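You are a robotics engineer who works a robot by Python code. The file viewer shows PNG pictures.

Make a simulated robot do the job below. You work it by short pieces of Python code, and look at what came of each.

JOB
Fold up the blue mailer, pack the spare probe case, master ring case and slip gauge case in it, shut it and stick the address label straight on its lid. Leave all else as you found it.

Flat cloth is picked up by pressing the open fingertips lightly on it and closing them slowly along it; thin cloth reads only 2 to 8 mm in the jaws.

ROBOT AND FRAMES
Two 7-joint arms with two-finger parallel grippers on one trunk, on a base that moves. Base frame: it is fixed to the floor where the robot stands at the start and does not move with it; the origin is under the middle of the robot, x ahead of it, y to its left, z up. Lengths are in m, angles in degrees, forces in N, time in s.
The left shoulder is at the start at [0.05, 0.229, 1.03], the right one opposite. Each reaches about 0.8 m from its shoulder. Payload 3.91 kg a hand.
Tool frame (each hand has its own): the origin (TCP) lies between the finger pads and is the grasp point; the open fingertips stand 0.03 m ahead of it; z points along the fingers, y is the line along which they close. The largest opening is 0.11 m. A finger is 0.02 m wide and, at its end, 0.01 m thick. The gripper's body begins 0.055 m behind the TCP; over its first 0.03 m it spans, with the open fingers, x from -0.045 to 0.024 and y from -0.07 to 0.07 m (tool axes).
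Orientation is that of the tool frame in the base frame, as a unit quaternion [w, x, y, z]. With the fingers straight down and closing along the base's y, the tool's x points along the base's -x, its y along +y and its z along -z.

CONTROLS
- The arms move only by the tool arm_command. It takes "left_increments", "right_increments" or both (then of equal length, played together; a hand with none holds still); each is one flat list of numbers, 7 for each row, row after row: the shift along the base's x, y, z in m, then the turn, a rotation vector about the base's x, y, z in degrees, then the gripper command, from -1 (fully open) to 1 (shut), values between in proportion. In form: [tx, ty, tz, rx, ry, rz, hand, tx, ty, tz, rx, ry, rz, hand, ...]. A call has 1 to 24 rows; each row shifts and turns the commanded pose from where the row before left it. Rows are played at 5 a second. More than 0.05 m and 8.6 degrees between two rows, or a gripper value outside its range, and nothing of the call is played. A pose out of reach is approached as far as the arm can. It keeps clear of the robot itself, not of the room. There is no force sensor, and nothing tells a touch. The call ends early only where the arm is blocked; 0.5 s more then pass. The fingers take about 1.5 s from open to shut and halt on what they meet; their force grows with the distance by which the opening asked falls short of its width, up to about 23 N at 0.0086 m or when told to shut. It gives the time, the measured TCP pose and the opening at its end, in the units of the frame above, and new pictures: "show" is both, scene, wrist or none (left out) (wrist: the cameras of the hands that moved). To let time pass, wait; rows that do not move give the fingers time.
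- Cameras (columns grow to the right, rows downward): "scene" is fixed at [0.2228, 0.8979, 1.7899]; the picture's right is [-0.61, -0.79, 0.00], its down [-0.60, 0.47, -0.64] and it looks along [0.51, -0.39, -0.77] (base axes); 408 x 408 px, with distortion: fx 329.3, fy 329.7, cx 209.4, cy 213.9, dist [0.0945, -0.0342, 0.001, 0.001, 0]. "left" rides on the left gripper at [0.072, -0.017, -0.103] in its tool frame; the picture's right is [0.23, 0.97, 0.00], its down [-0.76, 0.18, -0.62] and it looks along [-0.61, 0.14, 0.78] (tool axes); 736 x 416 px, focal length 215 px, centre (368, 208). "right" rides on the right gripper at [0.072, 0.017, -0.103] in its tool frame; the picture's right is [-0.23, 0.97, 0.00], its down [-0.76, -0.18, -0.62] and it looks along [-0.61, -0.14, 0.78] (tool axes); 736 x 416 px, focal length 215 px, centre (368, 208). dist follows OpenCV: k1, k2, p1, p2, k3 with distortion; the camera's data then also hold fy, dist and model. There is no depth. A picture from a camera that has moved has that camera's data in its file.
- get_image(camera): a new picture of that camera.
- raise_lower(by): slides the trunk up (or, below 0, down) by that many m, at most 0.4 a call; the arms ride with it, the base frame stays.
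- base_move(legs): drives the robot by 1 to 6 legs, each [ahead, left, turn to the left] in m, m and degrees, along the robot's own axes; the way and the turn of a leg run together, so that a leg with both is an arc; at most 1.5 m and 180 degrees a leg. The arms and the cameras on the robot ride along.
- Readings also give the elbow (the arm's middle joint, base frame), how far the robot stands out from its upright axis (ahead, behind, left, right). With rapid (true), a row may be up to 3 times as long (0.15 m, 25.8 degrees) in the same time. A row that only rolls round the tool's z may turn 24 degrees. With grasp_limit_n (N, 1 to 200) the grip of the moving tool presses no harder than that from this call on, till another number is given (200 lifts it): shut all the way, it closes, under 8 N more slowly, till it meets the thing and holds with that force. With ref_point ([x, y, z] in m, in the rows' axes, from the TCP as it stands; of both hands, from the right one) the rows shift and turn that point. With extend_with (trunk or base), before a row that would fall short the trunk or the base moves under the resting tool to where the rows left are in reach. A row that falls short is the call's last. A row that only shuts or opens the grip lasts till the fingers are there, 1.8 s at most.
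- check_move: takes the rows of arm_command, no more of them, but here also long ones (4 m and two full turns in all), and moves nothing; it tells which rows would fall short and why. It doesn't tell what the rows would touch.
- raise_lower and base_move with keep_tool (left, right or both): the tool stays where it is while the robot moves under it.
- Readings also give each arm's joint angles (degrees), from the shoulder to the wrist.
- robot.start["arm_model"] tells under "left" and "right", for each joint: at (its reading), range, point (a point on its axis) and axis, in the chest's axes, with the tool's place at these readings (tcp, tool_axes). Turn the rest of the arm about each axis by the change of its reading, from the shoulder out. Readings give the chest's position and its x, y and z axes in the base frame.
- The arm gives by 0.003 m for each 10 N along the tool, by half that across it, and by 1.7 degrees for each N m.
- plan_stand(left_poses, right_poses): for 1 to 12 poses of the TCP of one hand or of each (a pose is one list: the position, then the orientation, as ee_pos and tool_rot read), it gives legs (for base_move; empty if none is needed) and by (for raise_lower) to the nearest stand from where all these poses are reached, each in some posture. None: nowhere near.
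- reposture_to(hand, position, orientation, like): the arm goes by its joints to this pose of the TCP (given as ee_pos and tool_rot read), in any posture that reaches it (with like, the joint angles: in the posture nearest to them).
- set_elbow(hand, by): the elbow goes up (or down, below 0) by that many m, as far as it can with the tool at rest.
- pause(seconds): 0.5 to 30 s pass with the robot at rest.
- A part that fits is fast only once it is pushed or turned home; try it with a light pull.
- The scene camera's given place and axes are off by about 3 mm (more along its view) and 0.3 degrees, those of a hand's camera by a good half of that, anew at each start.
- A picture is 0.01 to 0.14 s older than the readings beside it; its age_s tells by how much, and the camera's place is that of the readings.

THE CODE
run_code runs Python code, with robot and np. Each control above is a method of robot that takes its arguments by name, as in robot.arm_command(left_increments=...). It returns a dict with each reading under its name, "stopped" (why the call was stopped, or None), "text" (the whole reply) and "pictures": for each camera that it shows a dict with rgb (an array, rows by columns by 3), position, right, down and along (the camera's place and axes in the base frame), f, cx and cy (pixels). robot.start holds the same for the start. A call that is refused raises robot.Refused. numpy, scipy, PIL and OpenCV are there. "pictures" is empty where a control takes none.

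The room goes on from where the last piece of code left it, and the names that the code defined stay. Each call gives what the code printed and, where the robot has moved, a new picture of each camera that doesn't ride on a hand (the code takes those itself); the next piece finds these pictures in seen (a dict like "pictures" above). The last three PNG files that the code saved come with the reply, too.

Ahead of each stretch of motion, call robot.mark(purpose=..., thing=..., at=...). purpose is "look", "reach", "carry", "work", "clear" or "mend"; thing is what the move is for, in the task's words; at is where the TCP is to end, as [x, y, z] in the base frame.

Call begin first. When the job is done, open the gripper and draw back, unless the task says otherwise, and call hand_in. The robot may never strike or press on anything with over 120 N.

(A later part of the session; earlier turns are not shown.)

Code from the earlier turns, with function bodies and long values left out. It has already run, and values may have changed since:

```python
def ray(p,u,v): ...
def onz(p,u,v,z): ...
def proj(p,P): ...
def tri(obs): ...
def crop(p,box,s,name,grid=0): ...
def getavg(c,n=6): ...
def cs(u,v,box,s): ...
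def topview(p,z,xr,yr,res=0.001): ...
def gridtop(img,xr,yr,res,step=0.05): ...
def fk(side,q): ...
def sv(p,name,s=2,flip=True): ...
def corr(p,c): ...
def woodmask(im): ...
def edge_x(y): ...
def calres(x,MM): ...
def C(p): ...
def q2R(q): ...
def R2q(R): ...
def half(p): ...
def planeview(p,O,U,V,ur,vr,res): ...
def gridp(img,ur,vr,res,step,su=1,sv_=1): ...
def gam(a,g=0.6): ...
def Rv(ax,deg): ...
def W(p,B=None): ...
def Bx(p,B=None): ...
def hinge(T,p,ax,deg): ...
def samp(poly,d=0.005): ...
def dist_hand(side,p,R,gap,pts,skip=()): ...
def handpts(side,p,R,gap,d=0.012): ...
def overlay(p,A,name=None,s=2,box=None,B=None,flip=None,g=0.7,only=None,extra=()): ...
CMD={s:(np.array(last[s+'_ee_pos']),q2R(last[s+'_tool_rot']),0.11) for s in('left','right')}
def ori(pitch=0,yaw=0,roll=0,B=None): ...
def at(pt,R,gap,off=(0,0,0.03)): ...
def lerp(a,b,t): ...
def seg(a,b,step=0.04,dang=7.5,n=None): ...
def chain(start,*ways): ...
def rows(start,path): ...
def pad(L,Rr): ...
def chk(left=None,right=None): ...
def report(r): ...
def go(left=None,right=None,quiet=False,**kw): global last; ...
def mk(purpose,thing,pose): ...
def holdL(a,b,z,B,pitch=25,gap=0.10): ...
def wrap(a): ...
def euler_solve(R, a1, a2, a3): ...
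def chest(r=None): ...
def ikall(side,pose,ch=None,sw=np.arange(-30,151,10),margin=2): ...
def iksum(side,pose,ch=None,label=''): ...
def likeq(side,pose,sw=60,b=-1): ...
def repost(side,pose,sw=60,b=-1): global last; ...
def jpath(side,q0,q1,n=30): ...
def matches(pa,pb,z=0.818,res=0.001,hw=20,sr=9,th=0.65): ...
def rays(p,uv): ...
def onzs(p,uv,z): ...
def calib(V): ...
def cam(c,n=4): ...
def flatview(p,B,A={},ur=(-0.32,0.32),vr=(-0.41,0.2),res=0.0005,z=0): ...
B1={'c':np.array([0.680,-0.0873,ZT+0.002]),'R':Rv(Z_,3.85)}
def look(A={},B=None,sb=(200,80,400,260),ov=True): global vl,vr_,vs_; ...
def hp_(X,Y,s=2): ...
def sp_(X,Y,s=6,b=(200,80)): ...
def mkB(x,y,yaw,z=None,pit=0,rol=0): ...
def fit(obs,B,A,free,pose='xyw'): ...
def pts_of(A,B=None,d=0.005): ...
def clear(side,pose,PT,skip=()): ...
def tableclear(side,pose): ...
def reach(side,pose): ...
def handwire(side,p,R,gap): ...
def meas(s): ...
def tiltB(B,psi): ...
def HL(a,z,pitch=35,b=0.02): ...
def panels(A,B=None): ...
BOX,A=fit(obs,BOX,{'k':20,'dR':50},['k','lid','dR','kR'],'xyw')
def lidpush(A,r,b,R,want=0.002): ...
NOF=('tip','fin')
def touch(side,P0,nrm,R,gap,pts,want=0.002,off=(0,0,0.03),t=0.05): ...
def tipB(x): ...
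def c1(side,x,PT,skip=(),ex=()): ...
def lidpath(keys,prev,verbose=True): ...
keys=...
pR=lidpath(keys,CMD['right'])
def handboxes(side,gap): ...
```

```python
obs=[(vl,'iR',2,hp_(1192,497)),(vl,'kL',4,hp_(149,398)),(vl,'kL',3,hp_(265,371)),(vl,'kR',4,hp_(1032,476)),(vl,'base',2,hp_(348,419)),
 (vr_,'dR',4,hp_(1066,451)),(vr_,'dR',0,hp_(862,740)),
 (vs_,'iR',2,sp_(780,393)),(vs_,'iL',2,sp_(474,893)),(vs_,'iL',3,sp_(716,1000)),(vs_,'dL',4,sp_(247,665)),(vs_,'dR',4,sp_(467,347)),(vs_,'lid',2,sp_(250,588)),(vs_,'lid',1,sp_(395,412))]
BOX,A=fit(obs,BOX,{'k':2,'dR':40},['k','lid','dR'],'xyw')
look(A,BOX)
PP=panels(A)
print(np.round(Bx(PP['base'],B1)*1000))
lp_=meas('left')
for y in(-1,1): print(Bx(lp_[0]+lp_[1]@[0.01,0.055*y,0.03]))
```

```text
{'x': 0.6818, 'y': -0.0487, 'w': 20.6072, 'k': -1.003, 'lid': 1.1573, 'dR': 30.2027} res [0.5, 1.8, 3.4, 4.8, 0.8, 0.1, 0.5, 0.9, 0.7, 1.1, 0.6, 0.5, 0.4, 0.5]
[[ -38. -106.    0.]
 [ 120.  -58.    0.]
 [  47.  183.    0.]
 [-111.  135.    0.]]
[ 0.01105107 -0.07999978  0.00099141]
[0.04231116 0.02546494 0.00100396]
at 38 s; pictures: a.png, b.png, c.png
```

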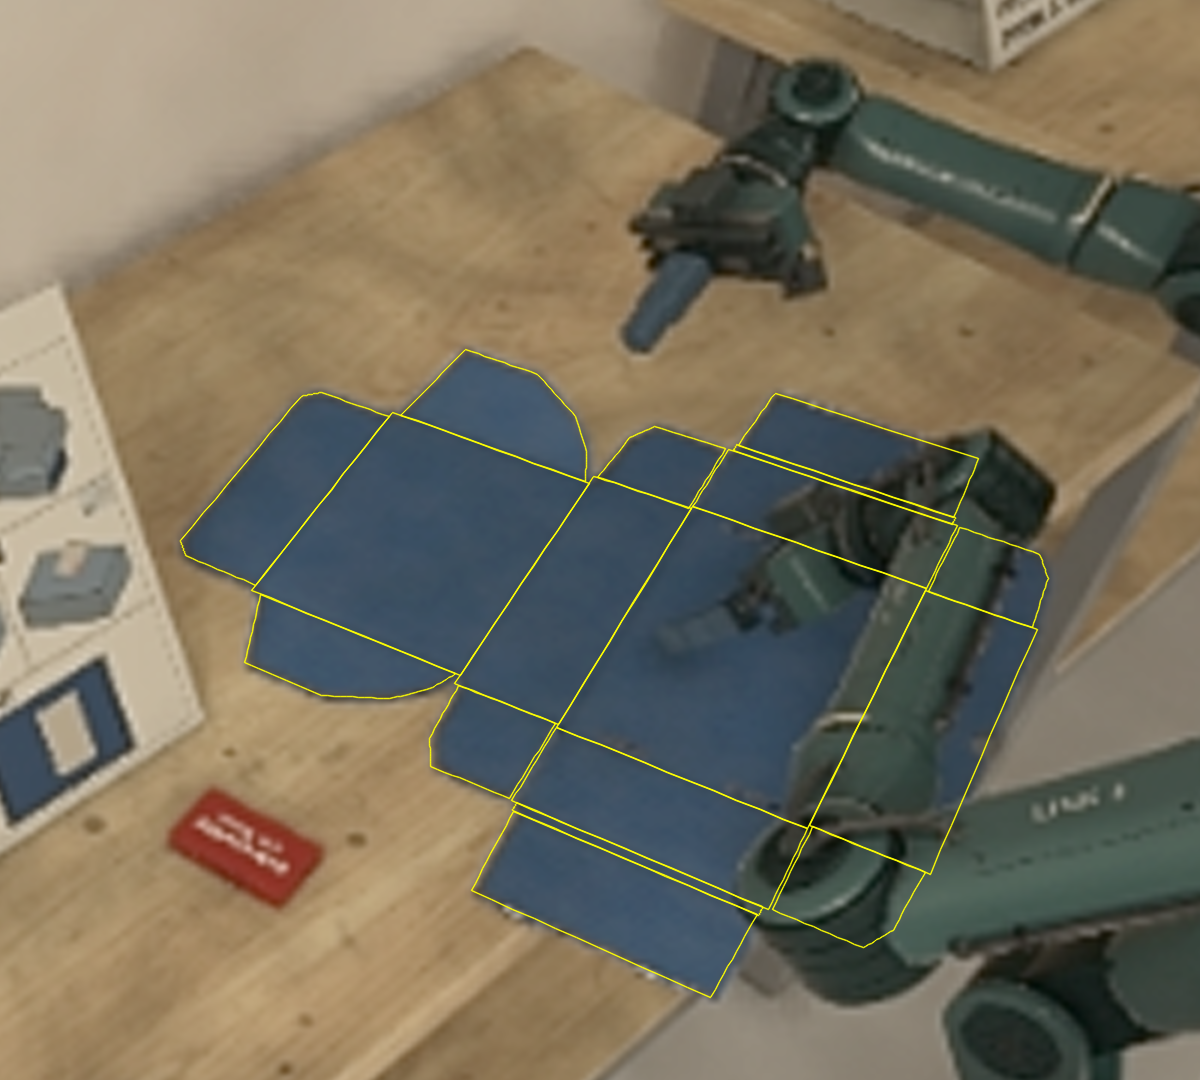

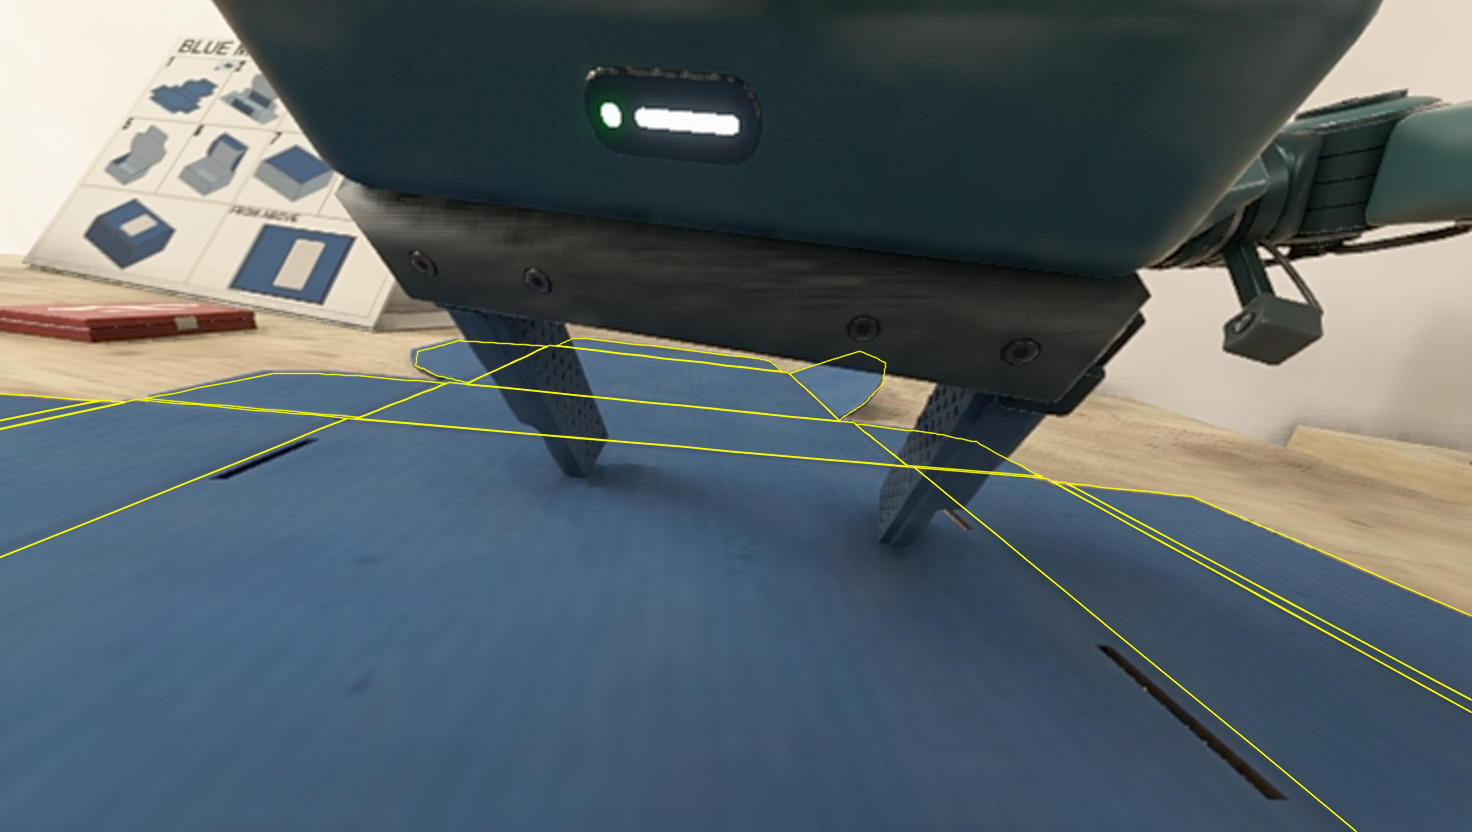

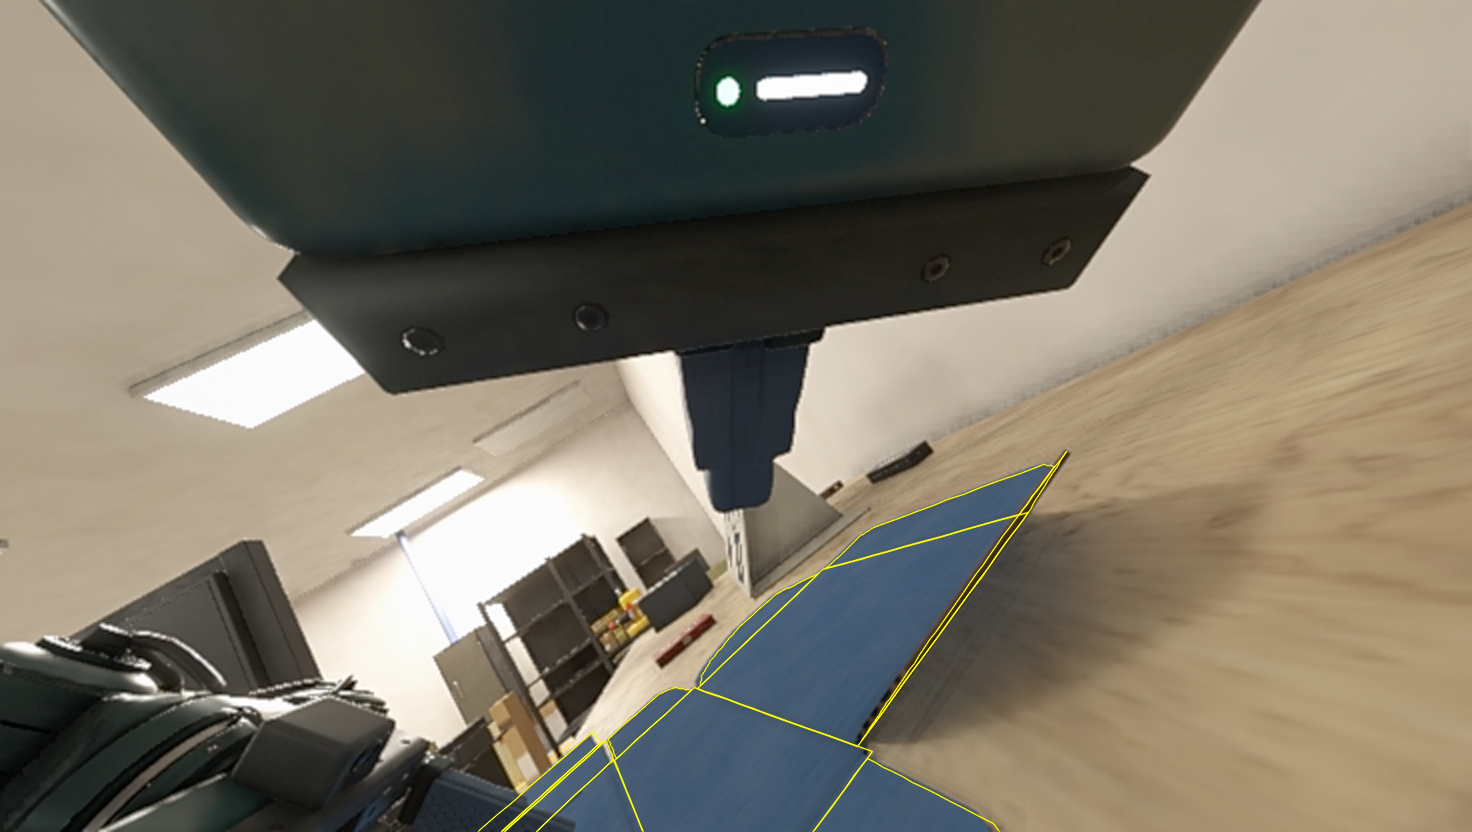

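```python
def rebase(*ss):
    for s in ss: m=meas(s);CMD[s]=(m[0],m[1],CMD[s][2])
rebase('left','right')
pL=chain(CMD['left'],(HL(0.025,0.015),0.015),(HL(-0.06,0.02,b=0.05),0.03),(HL(-0.074,0.006,b=0.05),0.015))
pR=chain(CMD['right'],at(W([0.15,-0.27,0.11]),ori(66,72,30),0))
chk(pL,pR)
mk('mend','blue mailer',pL[-1]);go(pL,pR)
print(Bx(meas('left')[0]+meas('left')[1]@[0.01,0,0.03],B1))
```

```text
every row is in reach
left [ 0.5937 -0.0422  0.8574] err mm [-0.1  0.8 -2.2] deg [0.1 0.1 0.1] gap 0.0996 q [35.6, 29.5, -81.4, 131.9, 6.2, -96.6, 75.1] elb [0.4073, 0.2361, 0.954]
right [ 0.9195 -0.278   0.9449] err mm [ 1.  -2.  -0.6] deg [ 0.2 -0.4 -0. ] gap 0.0001 q [43.0, 32.8, -16.5, 57.5, 100.7, -86.4, -50.9] elb [0.6287, -0.4891, 1.0001]
t 40.8 chest [0.2924, -0.1719, 1.1813] stopped None
[-0.07408789  0.05084974  0.00378182]
at 41 s; pictures: scene
```

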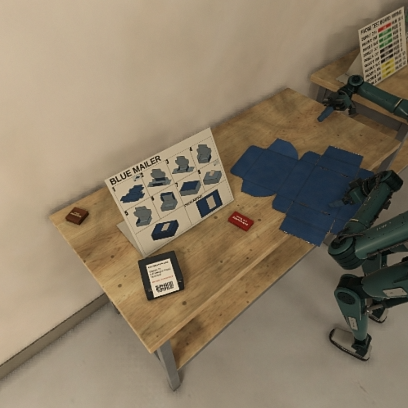

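```python
rebase('left','right')
h2=HL(-0.072,-0.0145,b=0.05)
mk('mend','blue mailer',h2);go(left=seg(CMD['left'],h2,n=9))
Bs=tiltB(BOX,23);As=dict(dR=30,k=-4)
look(As,Bs)
```

```text
left [ 0.5953 -0.0443  0.8413] err mm [-0.5 -1.4  2.2] deg [ 0.1  0.1 -0.2] gap 0.0997 q [34.5, 29.8, -82.4, 129.4, 4.6, -93.5, 75.0] elb [0.402, 0.2346, 0.9515]
right [ 0.9194 -0.2781  0.945 ] err mm [-0.1 -0.1  0.1] deg [0. 0. 0.] gap 0.0001 q [43.0, 32.8, -16.5, 57.5, 100.7, -86.4, -50.9] elb [0.6287, -0.4891, 1.0001]
t 42.9 chest [0.2922, -0.172, 1.1813] stopped None
at 43 s; pictures: scene, a.png, b.png, c.png
```

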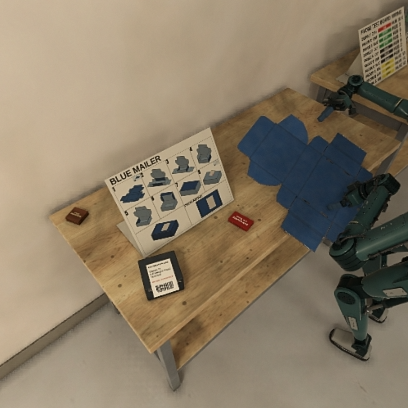

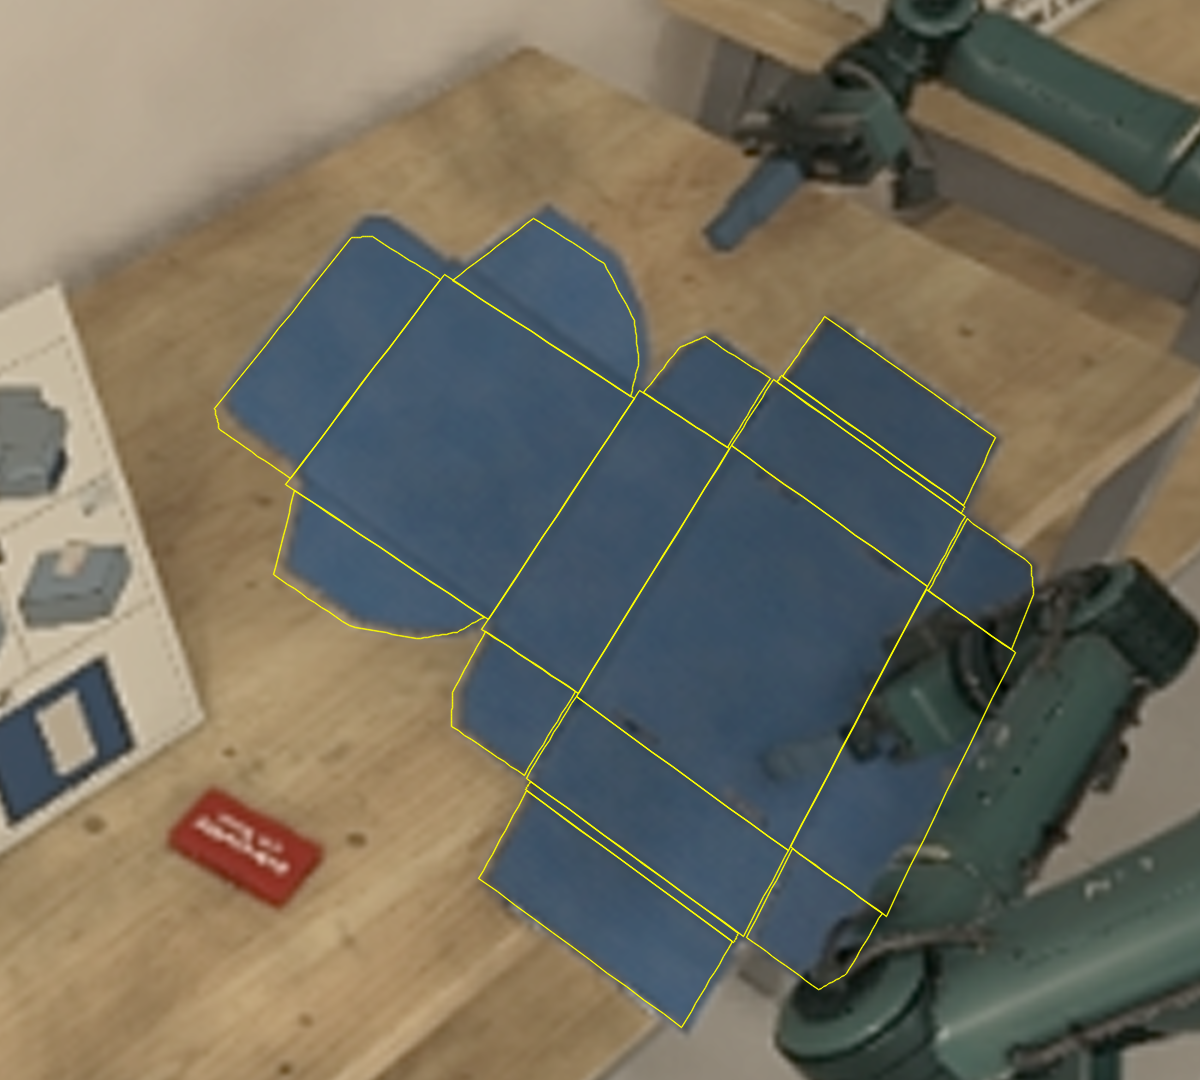

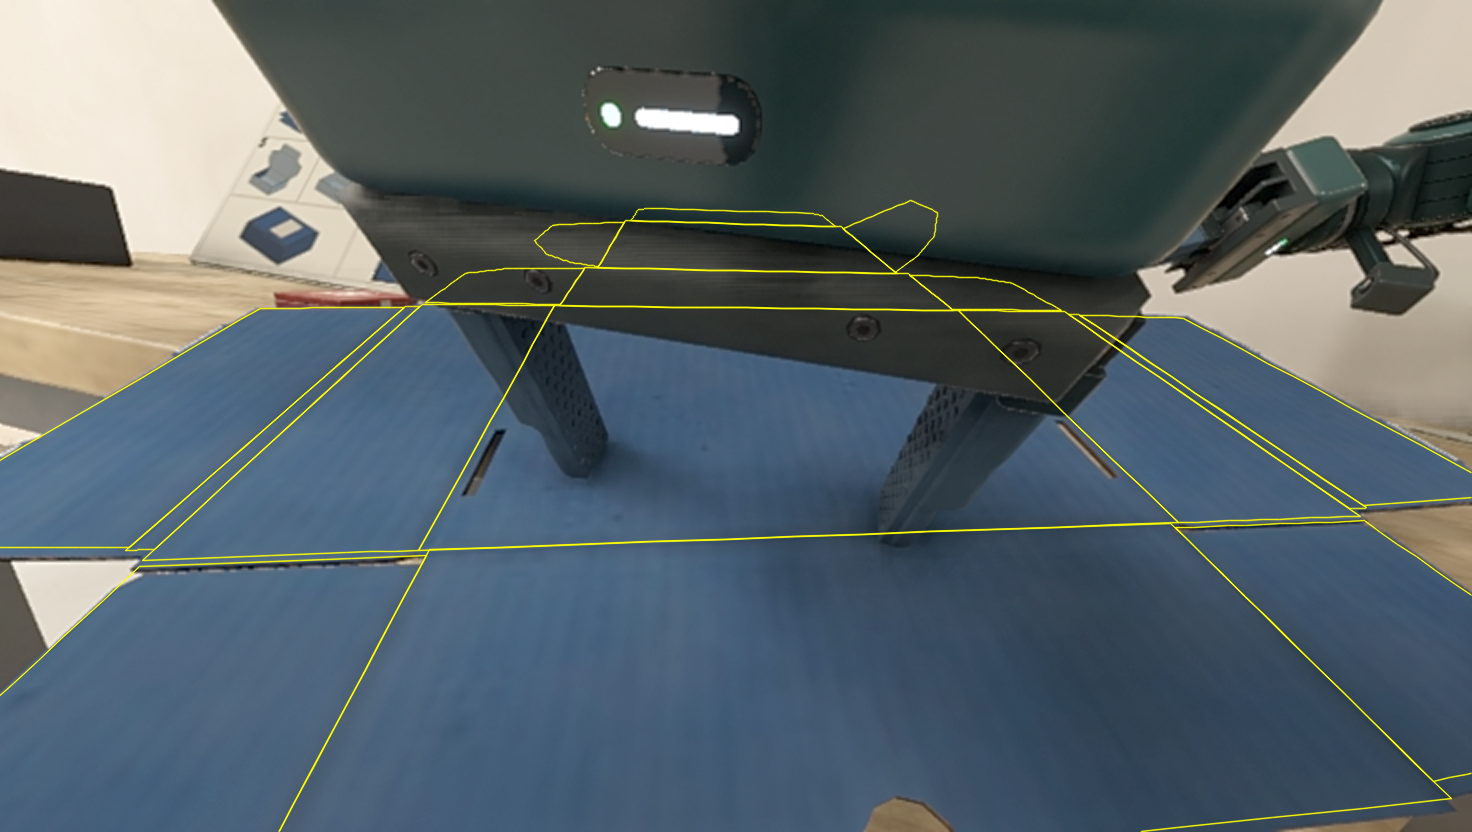

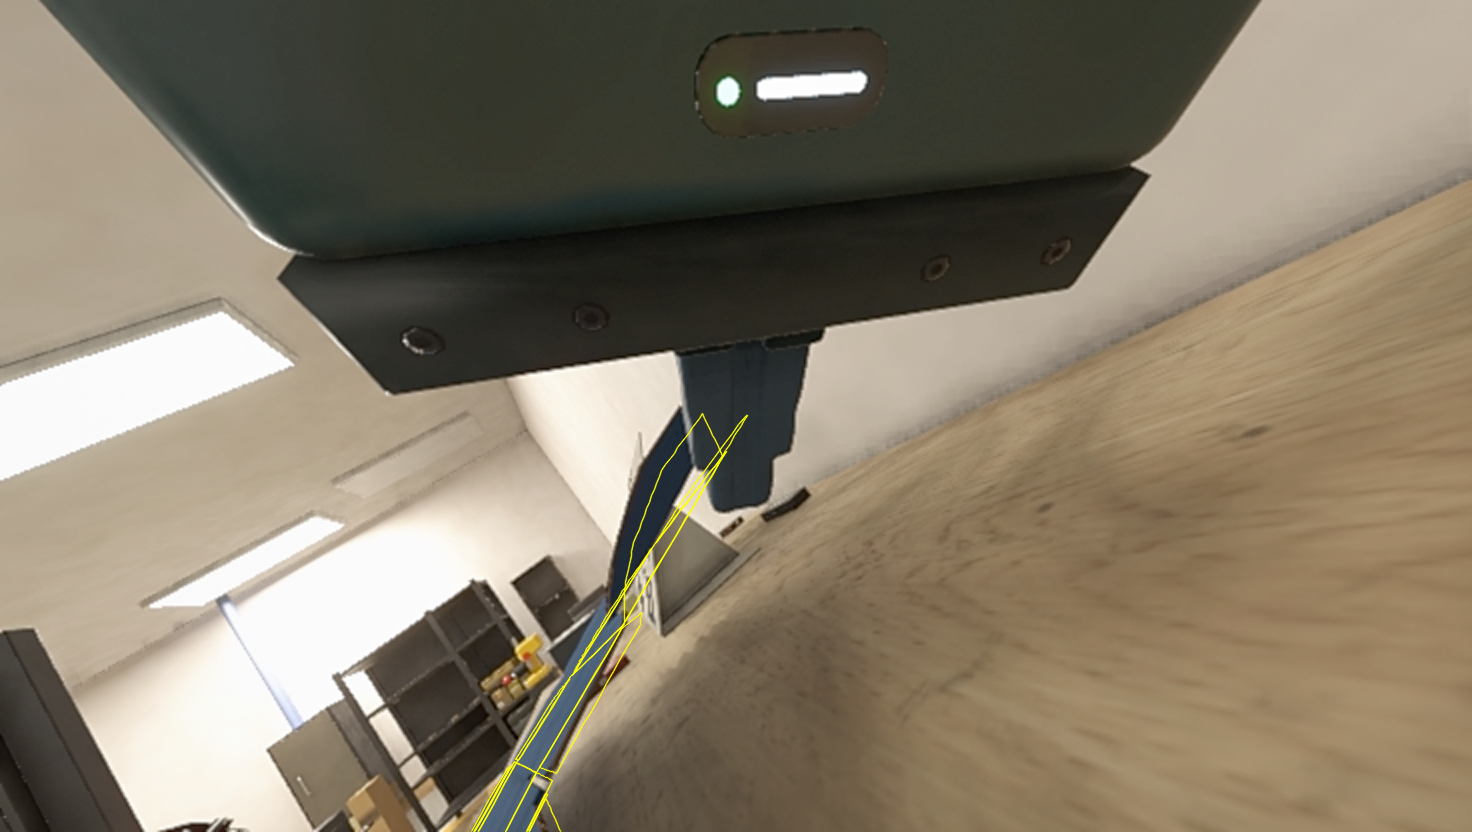

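```python
obs=[(vl,'iL',2,hp_(260,309)),(vl,'iR',2,hp_(1185,316)),(vl,'base',3,hp_(422,558)),(vl,'base',0,hp_(1182,525)),(vs_,'iR',2,sp_(826,316)),(vs_,'iR',3,sp_(998,436)),(vs_,'iL',2,sp_(481,877)),(vs_,'iL',3,sp_(686,1033)),(vs_,'dL',4,sp_(282,562)),(vs_,'dR',4,sp_(548,203)),(vs_,'lid',2,sp_(298,472)),(vs_,'lid',1,sp_(455,261))]
Bs,As=fit(obs,Bs,As,['k'],'xywzpr')
def lidpush(A,r,b,R,B=None,want=0.002):
    B=B or BOX;PP=panels(A,B);L=PP['lid'];u=(L[1]-L[0]);u/=np.linalg.norm(u);n=np.cross(B['R'][:,1],u)
    return touch('right',(L[0]+L[3])/2+B['R'][:,1]*b+u*r,n,R,0,np.vstack([samp(PP[m],0.003) for m in('dR','lid')]),want)
PT=pts_of(As,Bs,0.007)
for pit in(72,80):
  for yaw in(72,82):
    for roll in(0,20,40):
        x,part=lidpush(As,0.05,-0.098,ori(pit,yaw,roll),Bs,0.005)
        print(pit,yaw,roll,tipB(x),part,c1('right',x,PT,NOF),c1('right',x,PT,NOF,('dR',)),round(reach('right',x),3),round(tableclear('right',x),3))
```

```text
{'x': 0.6774, 'y': -0.0504, 'w': 22.2462, 'z': 0.8412, 'p': 22.4427, 'r': -7.2277, 'k': -0.2712} res [0.8, 0.6, 0.5, 0.2, 0.3, 0.4, 0.4, 0.9, 0.5, 0.3, 0.3, 0.4]
72 72 0 [ 0.194 -0.095  0.084] fin+ kR:body -7 kR:body -7 0.557 0.031
72 72 20 [ 0.194 -0.095  0.082] fin+ kR:body 2 kR:body 2 0.558 0.033
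72 72 40 [ 0.194 -0.095  0.082] fin+ kR:cam -8 kR:cam -8 0.558 0.048
72 82 0 [ 0.192 -0.095  0.087] tip+ kR:body -4 kR:body -4 0.589 0.034
72 82 20 [ 0.193 -0.095  0.085] fin+ dR:bodb 2 kR:body 8 0.59 0.036
72 82 40 [ 0.193 -0.095  0.085] fin+ dR:bodb 2 kR:cam 8 0.59 0.05
80 72 0 [ 0.192 -0.094  0.088] tip+ kR:body -14 kR:body -14 0.565 0.016
80 72 20 [ 0.193 -0.095  0.086] fin+ kR:body -6 kR:body -6 0.566 0.019
80 72 40 [ 0.192 -0.095  0.087] fin+ kR:cam -7 kR:cam -7 0.565 0.034
80 82 0 [ 0.191 -0.094  0.089] tip+ kR:body -13 kR:body -13 0.598 0.018
80 82 20 [ 0.192 -0.094  0.088] tip+ kR:body -0 kR:body -0 0.599 0.021
80 82 40 [ 0.192 -0.094  0.089] tip+ kR:cam 6 kR:cam 6 0.598 0.036
at 43 s; pictures: none, as the robot has not moved
```

```python
sub={k:PT[k] for k in('k','kR','iR','oR','sR','dR')};res=[]
for r_ in(0.055,0.07,0.082):
 for pit in(62,68,74):
  for yaw in(66,72,78):
    for roll in(10,22,34):
        x,part=lidpush(As,r_,-0.103,ori(pit,yaw,roll),Bs,0.005)
        if reach('right',x)>0.596: continue
        res.append((float(clear('right',x,sub,NOF)[0][0]),r_,pit,yaw,roll,tipB(x).tolist(),part,c1('right',x,sub,NOF),round(float(reach('right',x)),3),round(float(tableclear('right',x)),3)))
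for x in sorted(res,reverse=True)[:8]: print(x)
```

```text
(9.4, 0.055, 74, 78, 22, [0.197, -0.099, 0.089], 'tip+', 'dR:bodb 9', 0.581, 0.037)
(7.8, 0.07, 74, 78, 34, [0.211, -0.099, 0.096], 'tip+', 'kR:cam 8', 0.592, 0.051)
(7.8, 0.07, 74, 78, 22, [0.211, -0.099, 0.095], 'tip+', 'dR:bodb 8', 0.592, 0.042)
(7.8, 0.07, 74, 78, 10, [0.211, -0.099, 0.095], 'tip+', 'dR:bodb 8', 0.592, 0.038)
(7.8, 0.055, 74, 78, 34, [0.197, -0.099, 0.09], 'fin+', 'kR:cam 8', 0.581, 0.045)
(7.1, 0.07, 74, 72, 10, [0.211, -0.099, 0.094], 'fin+', 'dR:bodb 7', 0.572, 0.037)
(5.7, 0.07, 74, 66, 10, [0.212, -0.099, 0.092], 'fin+', 'kR:body 6', 0.553, 0.035)
(4.8, 0.082, 74, 72, 10, [0.222, -0.099, 0.099], 'fin+', 'dR:bodb 5', 0.581, 0.042)
at 43 s; pictures: none, as the robot has not moved
```

```python
u1,part=lidpush(As,0.063,-0.103,ori(76,77,20),Bs,0.005)
pre=(u1[0]-u1[1][:,2]*0.08,u1[1],0)
pR=chain(CMD['right'],(pre,0.03),(u1,0.02))
for x in pR: print(tipB(x),c1('right',x,PT),round(reach('right',x),3),round(tableclear('right',x),3))
def HB(B,z,a=0.008,b=-0.005,pitch=42): 
    return at(W([a,b,z],B),ori(pitch,B=BOX),0.10,(0.01,0,0.03))
hov=at(W([0.008,-0.005,0],Bs)+[0,0,0.017],ori(42,B=BOX),0.10,(0.01,0,0.03))
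pL=chain(CMD['left'],(HL(-0.073,0.002,b=0.05),0.006),(HL(-0.055,0.022,b=0.045),0.02),(hov,0.025))
for x in pL: print(c1('left',x,PT))
chk(pL,pR)
```

```text
[ 0.16  -0.248  0.11 ] kR:tip+ 59 0.56 0.073
[ 0.169 -0.223  0.111] kR:tip+ 47 0.566 0.066
[ 0.178 -0.199  0.112] iR:cam 36 0.572 0.06
[ 0.187 -0.175  0.112] dR:tip+ 26 0.581 0.054
[ 0.191 -0.156  0.107] dR:tip+ 19 0.581 0.049
[ 0.195 -0.137  0.103] dR:tip+ 13 0.582 0.044
[ 0.2   -0.118  0.098] dR:tip+ 7 0.584 0.039
[ 0.204 -0.099  0.093] lid:tip+ 5 0.586 0.034
base:tip+ 4
base:tip+ 9
base:tip+ 14
base:tip+ 20
base:tip- 26
base:tip- 20
base:tip- 14
base:tip- 9
every row is in reach
at 43 s; pictures: scene
```

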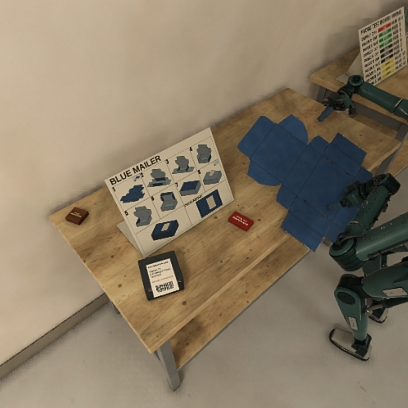

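```python
mk('reach','blue mailer lid',u1);go(right=pR)
mk('reach','blue mailer',hov);go(left=pL)
look(As,Bs)
```

```text
left [ 0.5952 -0.0443  0.8413] err mm [-0.6 -1.4  2.2] deg [ 0.1  0.1 -0.2] gap 0.0996 q [34.5, 29.8, -82.4, 129.4, 4.6, -93.5, 75.0] elb [0.402, 0.2346, 0.9515]
right [ 0.9112 -0.0989  0.9247] err mm [-0.4 -0.4  1.3] deg [-0.2  0.1  0.1] gap 0.0001 q [50.0, 11.0, -19.2, 40.8, 97.5, -78.9, -69.0] elb [0.6466, -0.3673, 1.0013]
t 45.0 chest [0.2921, -0.172, 1.1813] stopped None
left [ 0.674  -0.0586  0.8907] err mm [-0.1 -1.9 -0.1] deg [-0.1  0.1 -0.3] gap 0.0996 q [41.4, 15.0, -76.8, 117.4, 2.2, -106.3, 81.9] elb [0.4657, 0.1742, 0.9572]
right [ 0.9112 -0.0989  0.9245] err mm [-0.4 -0.4  1.1] deg [-0.2  0.2  0. ] gap 0.0001 q [49.9, 11.0, -19.2, 41.0, 97.5, -78.8, -68.8] elb [0.6515, -0.3682, 0.997]
t 47.6 chest [0.2924, -0.1719, 1.1812] stopped None
at 48 s; pictures: scene, a.png, b.png, c.png
```

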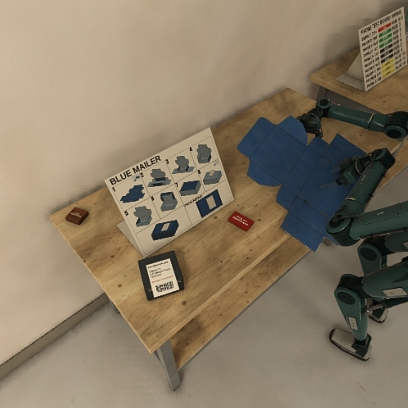

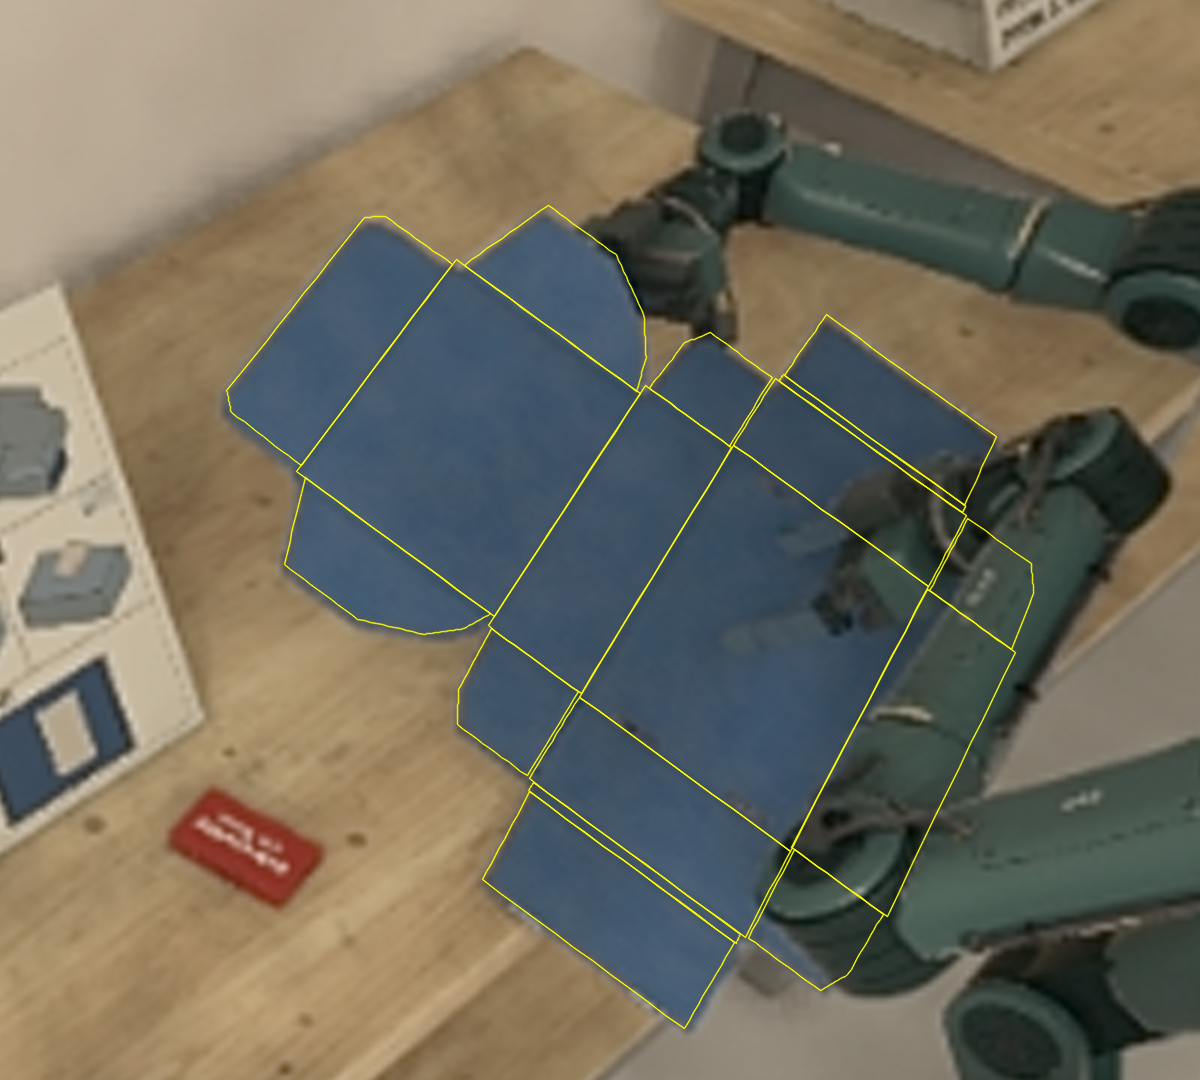

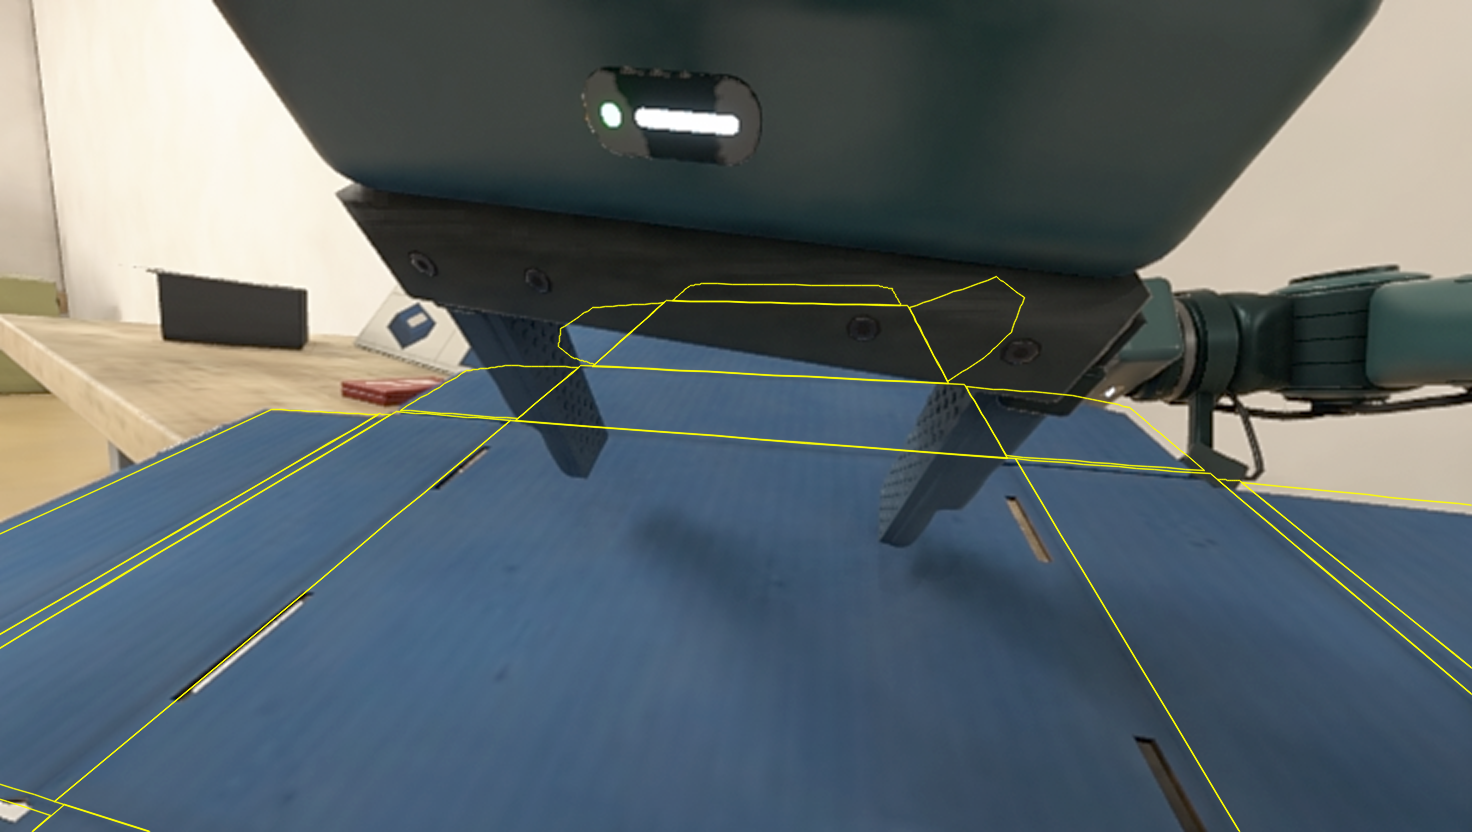

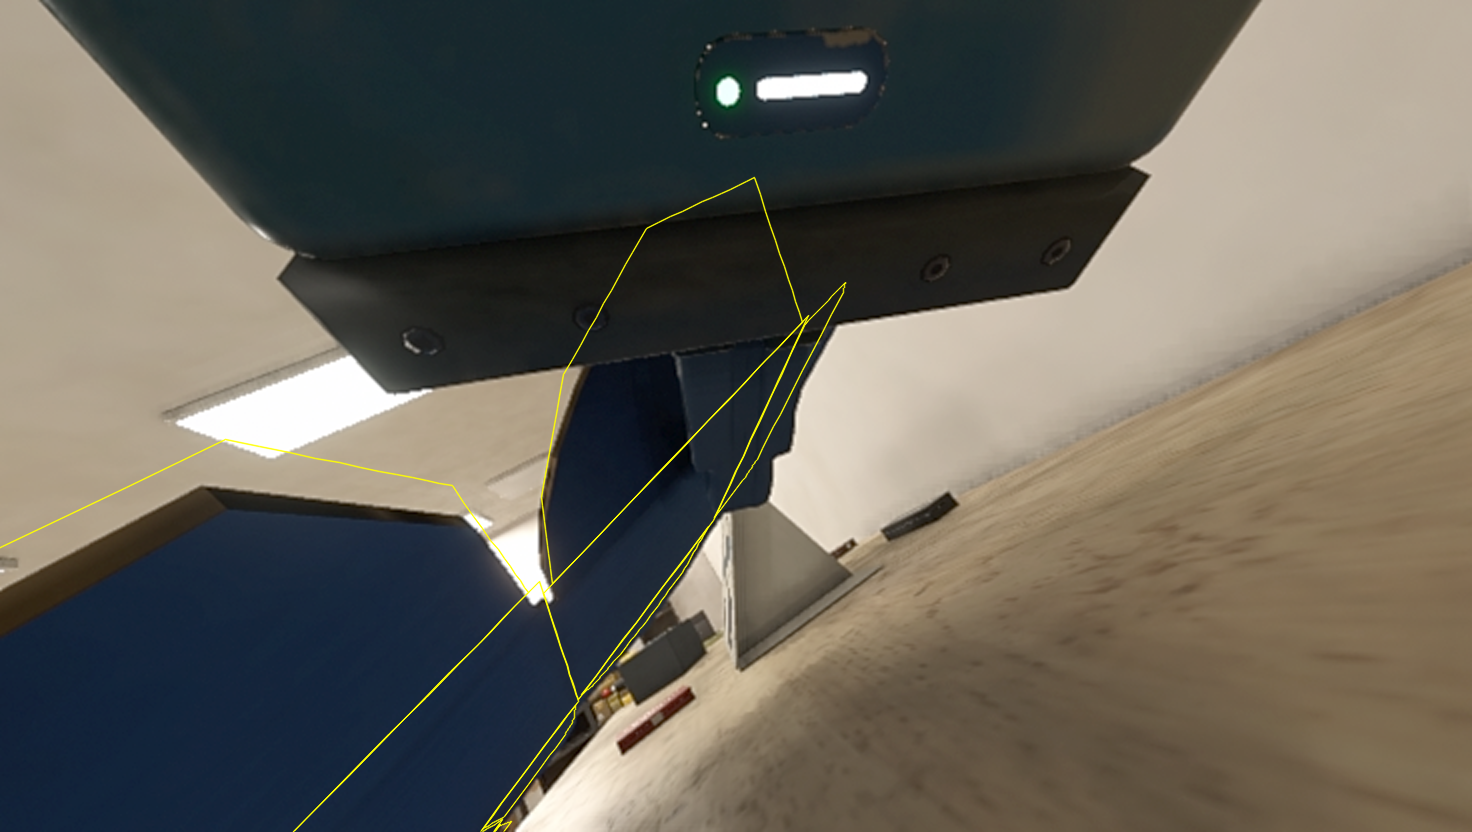

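```python
pL=[];pR=[]
ks=[(22,1,0.063,-0.103,(76,77,20)),(0,60,0.058,-0.106,(74,80,24)),(0,85,0.045,-0.106,(70,90,26)),(0,117,0.04,-0.103,(66,96,28))]
for i,n in((1,9),(2,5),(3,7)):
    for t in np.arange(1,n+1)/n:
        psi,k,r_,b_,o=[np.array(u)*(1-t)+np.array(v)*t for u,v in zip(ks[i-1],ks[i])]
        B=tiltB(BOX,psi);AA=dict(k=float(k)-4*min(1,k/20),lid=6*min(1,k/20),dR=30)
        x,part=lidpush(AA,float(r_),float(b_),ori(*o),B);pR.append(x)
        dz=0.010-0.017*t if i==1 else -0.007
        pL.append(at(W([0.008,-0.005,0],B)+[0,0,dz],ori(42,B=BOX),0.10,(0.01,0,0.03)))
        PT=pts_of(AA,B,0.007)
        print(round(float(psi)),round(float(k)),tipB(x),part,c1('right',x,PT,NOF),c1('right',x,PT,NOF,('dR',)),round(reach('right',x),3),round(tableclear('right',x),3),'L',c1('left',pL[-1],PT,(),('base',)))
chk(pL,pR)
```

```text
20 8 [ 0.205 -0.099  0.094] tip+ dR:bodb 9 kR:cam 10 0.587 0.037 L k:tip- 55
17 14 [ 0.204 -0.099  0.096] tip+ dR:bodb 9 kR:cam 11 0.586 0.039 L k:tip- 56
15 21 [ 0.201 -0.099  0.098] tip+ dR:bodb 8 kR:cam 14 0.584 0.042 L k:tip- 57
12 27 [ 0.198 -0.1    0.1  ] fin+ dR:body 8 kR:cam 16 0.581 0.045 L f:cam 56
10 34 [ 0.193 -0.101  0.102] fin+ dR:bodb 7 kR:cam 20 0.577 0.047 L f:cam 50
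7 40 [ 0.188 -0.102  0.103] fin+ dR:bodb 5 kR:cam 23 0.573 0.049 L f:cam 43
5 47 [ 0.182 -0.103  0.104] fin+ dR:bodb 4 kR:cam 27 0.568 0.051 L f:cam 36
2 53 [ 0.174 -0.104  0.105] fin+ dR:bodb 3 kR:cam 30 0.562 0.052 L f:cam 29
0 60 [ 0.166 -0.106  0.104] fin+ dR:bodb 1 kR:cam 34 0.555 0.053 L f:cam 22
0 65 [ 0.153 -0.106  0.11 ] fin+ dR:bodb 1 kR:cam 39 0.548 0.06 L f:cam 22
0 70 [ 0.143 -0.106  0.113] tip+ dR:body 3 kR:cam 42 0.543 0.065 L f:cam 22
0 75 [ 0.132 -0.106  0.115] tip+ dR:body 1 kR:cam 46 0.538 0.07 L f:cam 22
0 80 [ 0.122 -0.106  0.116] tip+ dR:body 0 kR:cam 49 0.534 0.073 L f:cam 22
0 85 [ 0.112 -0.106  0.117] tip+ dR:body -0 kR:cam 51 0.53 0.076 L f:cam 22
0 90 [ 0.102 -0.106  0.118] tip+ dR:body -2 kR:cam 54 0.523 0.079 L f:cam 22
0 94 [ 0.093 -0.105  0.119] tip+ dR:body 1 lid:bodb 55 0.516 0.081 L f:cam 22
0 99 [ 0.084 -0.105  0.118] tip+ dR:body 4 lid:body 54 0.51 0.082 L f:cam 22
0 103 [ 0.075 -0.104  0.117] tip+ dR:body 8 lid:body 52 0.503 0.083 L f:cam 22
0 108 [ 0.066 -0.104  0.116] tip+ dR:body 11 lid:body 51 0.497 0.083 L f:cam 22
0 112 [ 0.057 -0.103  0.113] tip+ dR:body 14 lid:body 51 0.491 0.082 L f:cam 22
0 117 [ 0.048 -0.103  0.11 ] tip+ dR:body 18 lid:body 52 0.486 0.08 L f:cam 22
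every row is in reach
at 48 s; pictures: scene
```

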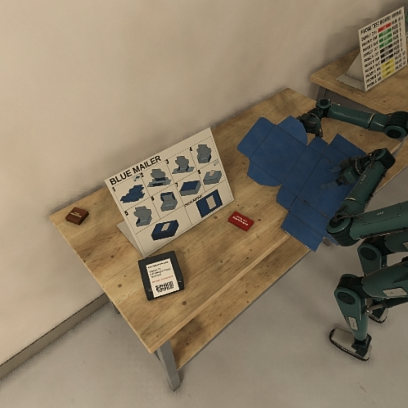

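```python
mk('work','blue mailer back wall',pR[-1]);go(pL,pR)
look(dict(k=113,lid=6,dR=30),BOX,sb=(220,60,408,250))
```

```text
left [ 0.6811 -0.0563  0.8516] err mm [ 1.9 -1.3  6.3] deg [ 0.2 -0.9 -0.2] gap 0.1002 q [38.6, 16.2, -78.9, 112.4, -1.7, -99.5, 83.4] elb [0.4516, 0.1731, 0.945]
right [ 0.775  -0.1536  0.9473] err mm [-0.  -0.8  1.7] deg [-0.1 -0.  -0.2] gap 0.0001 q [34.6, 25.8, -23.8, 82.6, 100.4, -90.5, -44.6] elb [0.6028, -0.4584, 0.9556]
t 52.2 chest [0.2922, -0.1726, 1.1803] stopped None
at 52 s; pictures: scene, a.png, b.png, c.png
```

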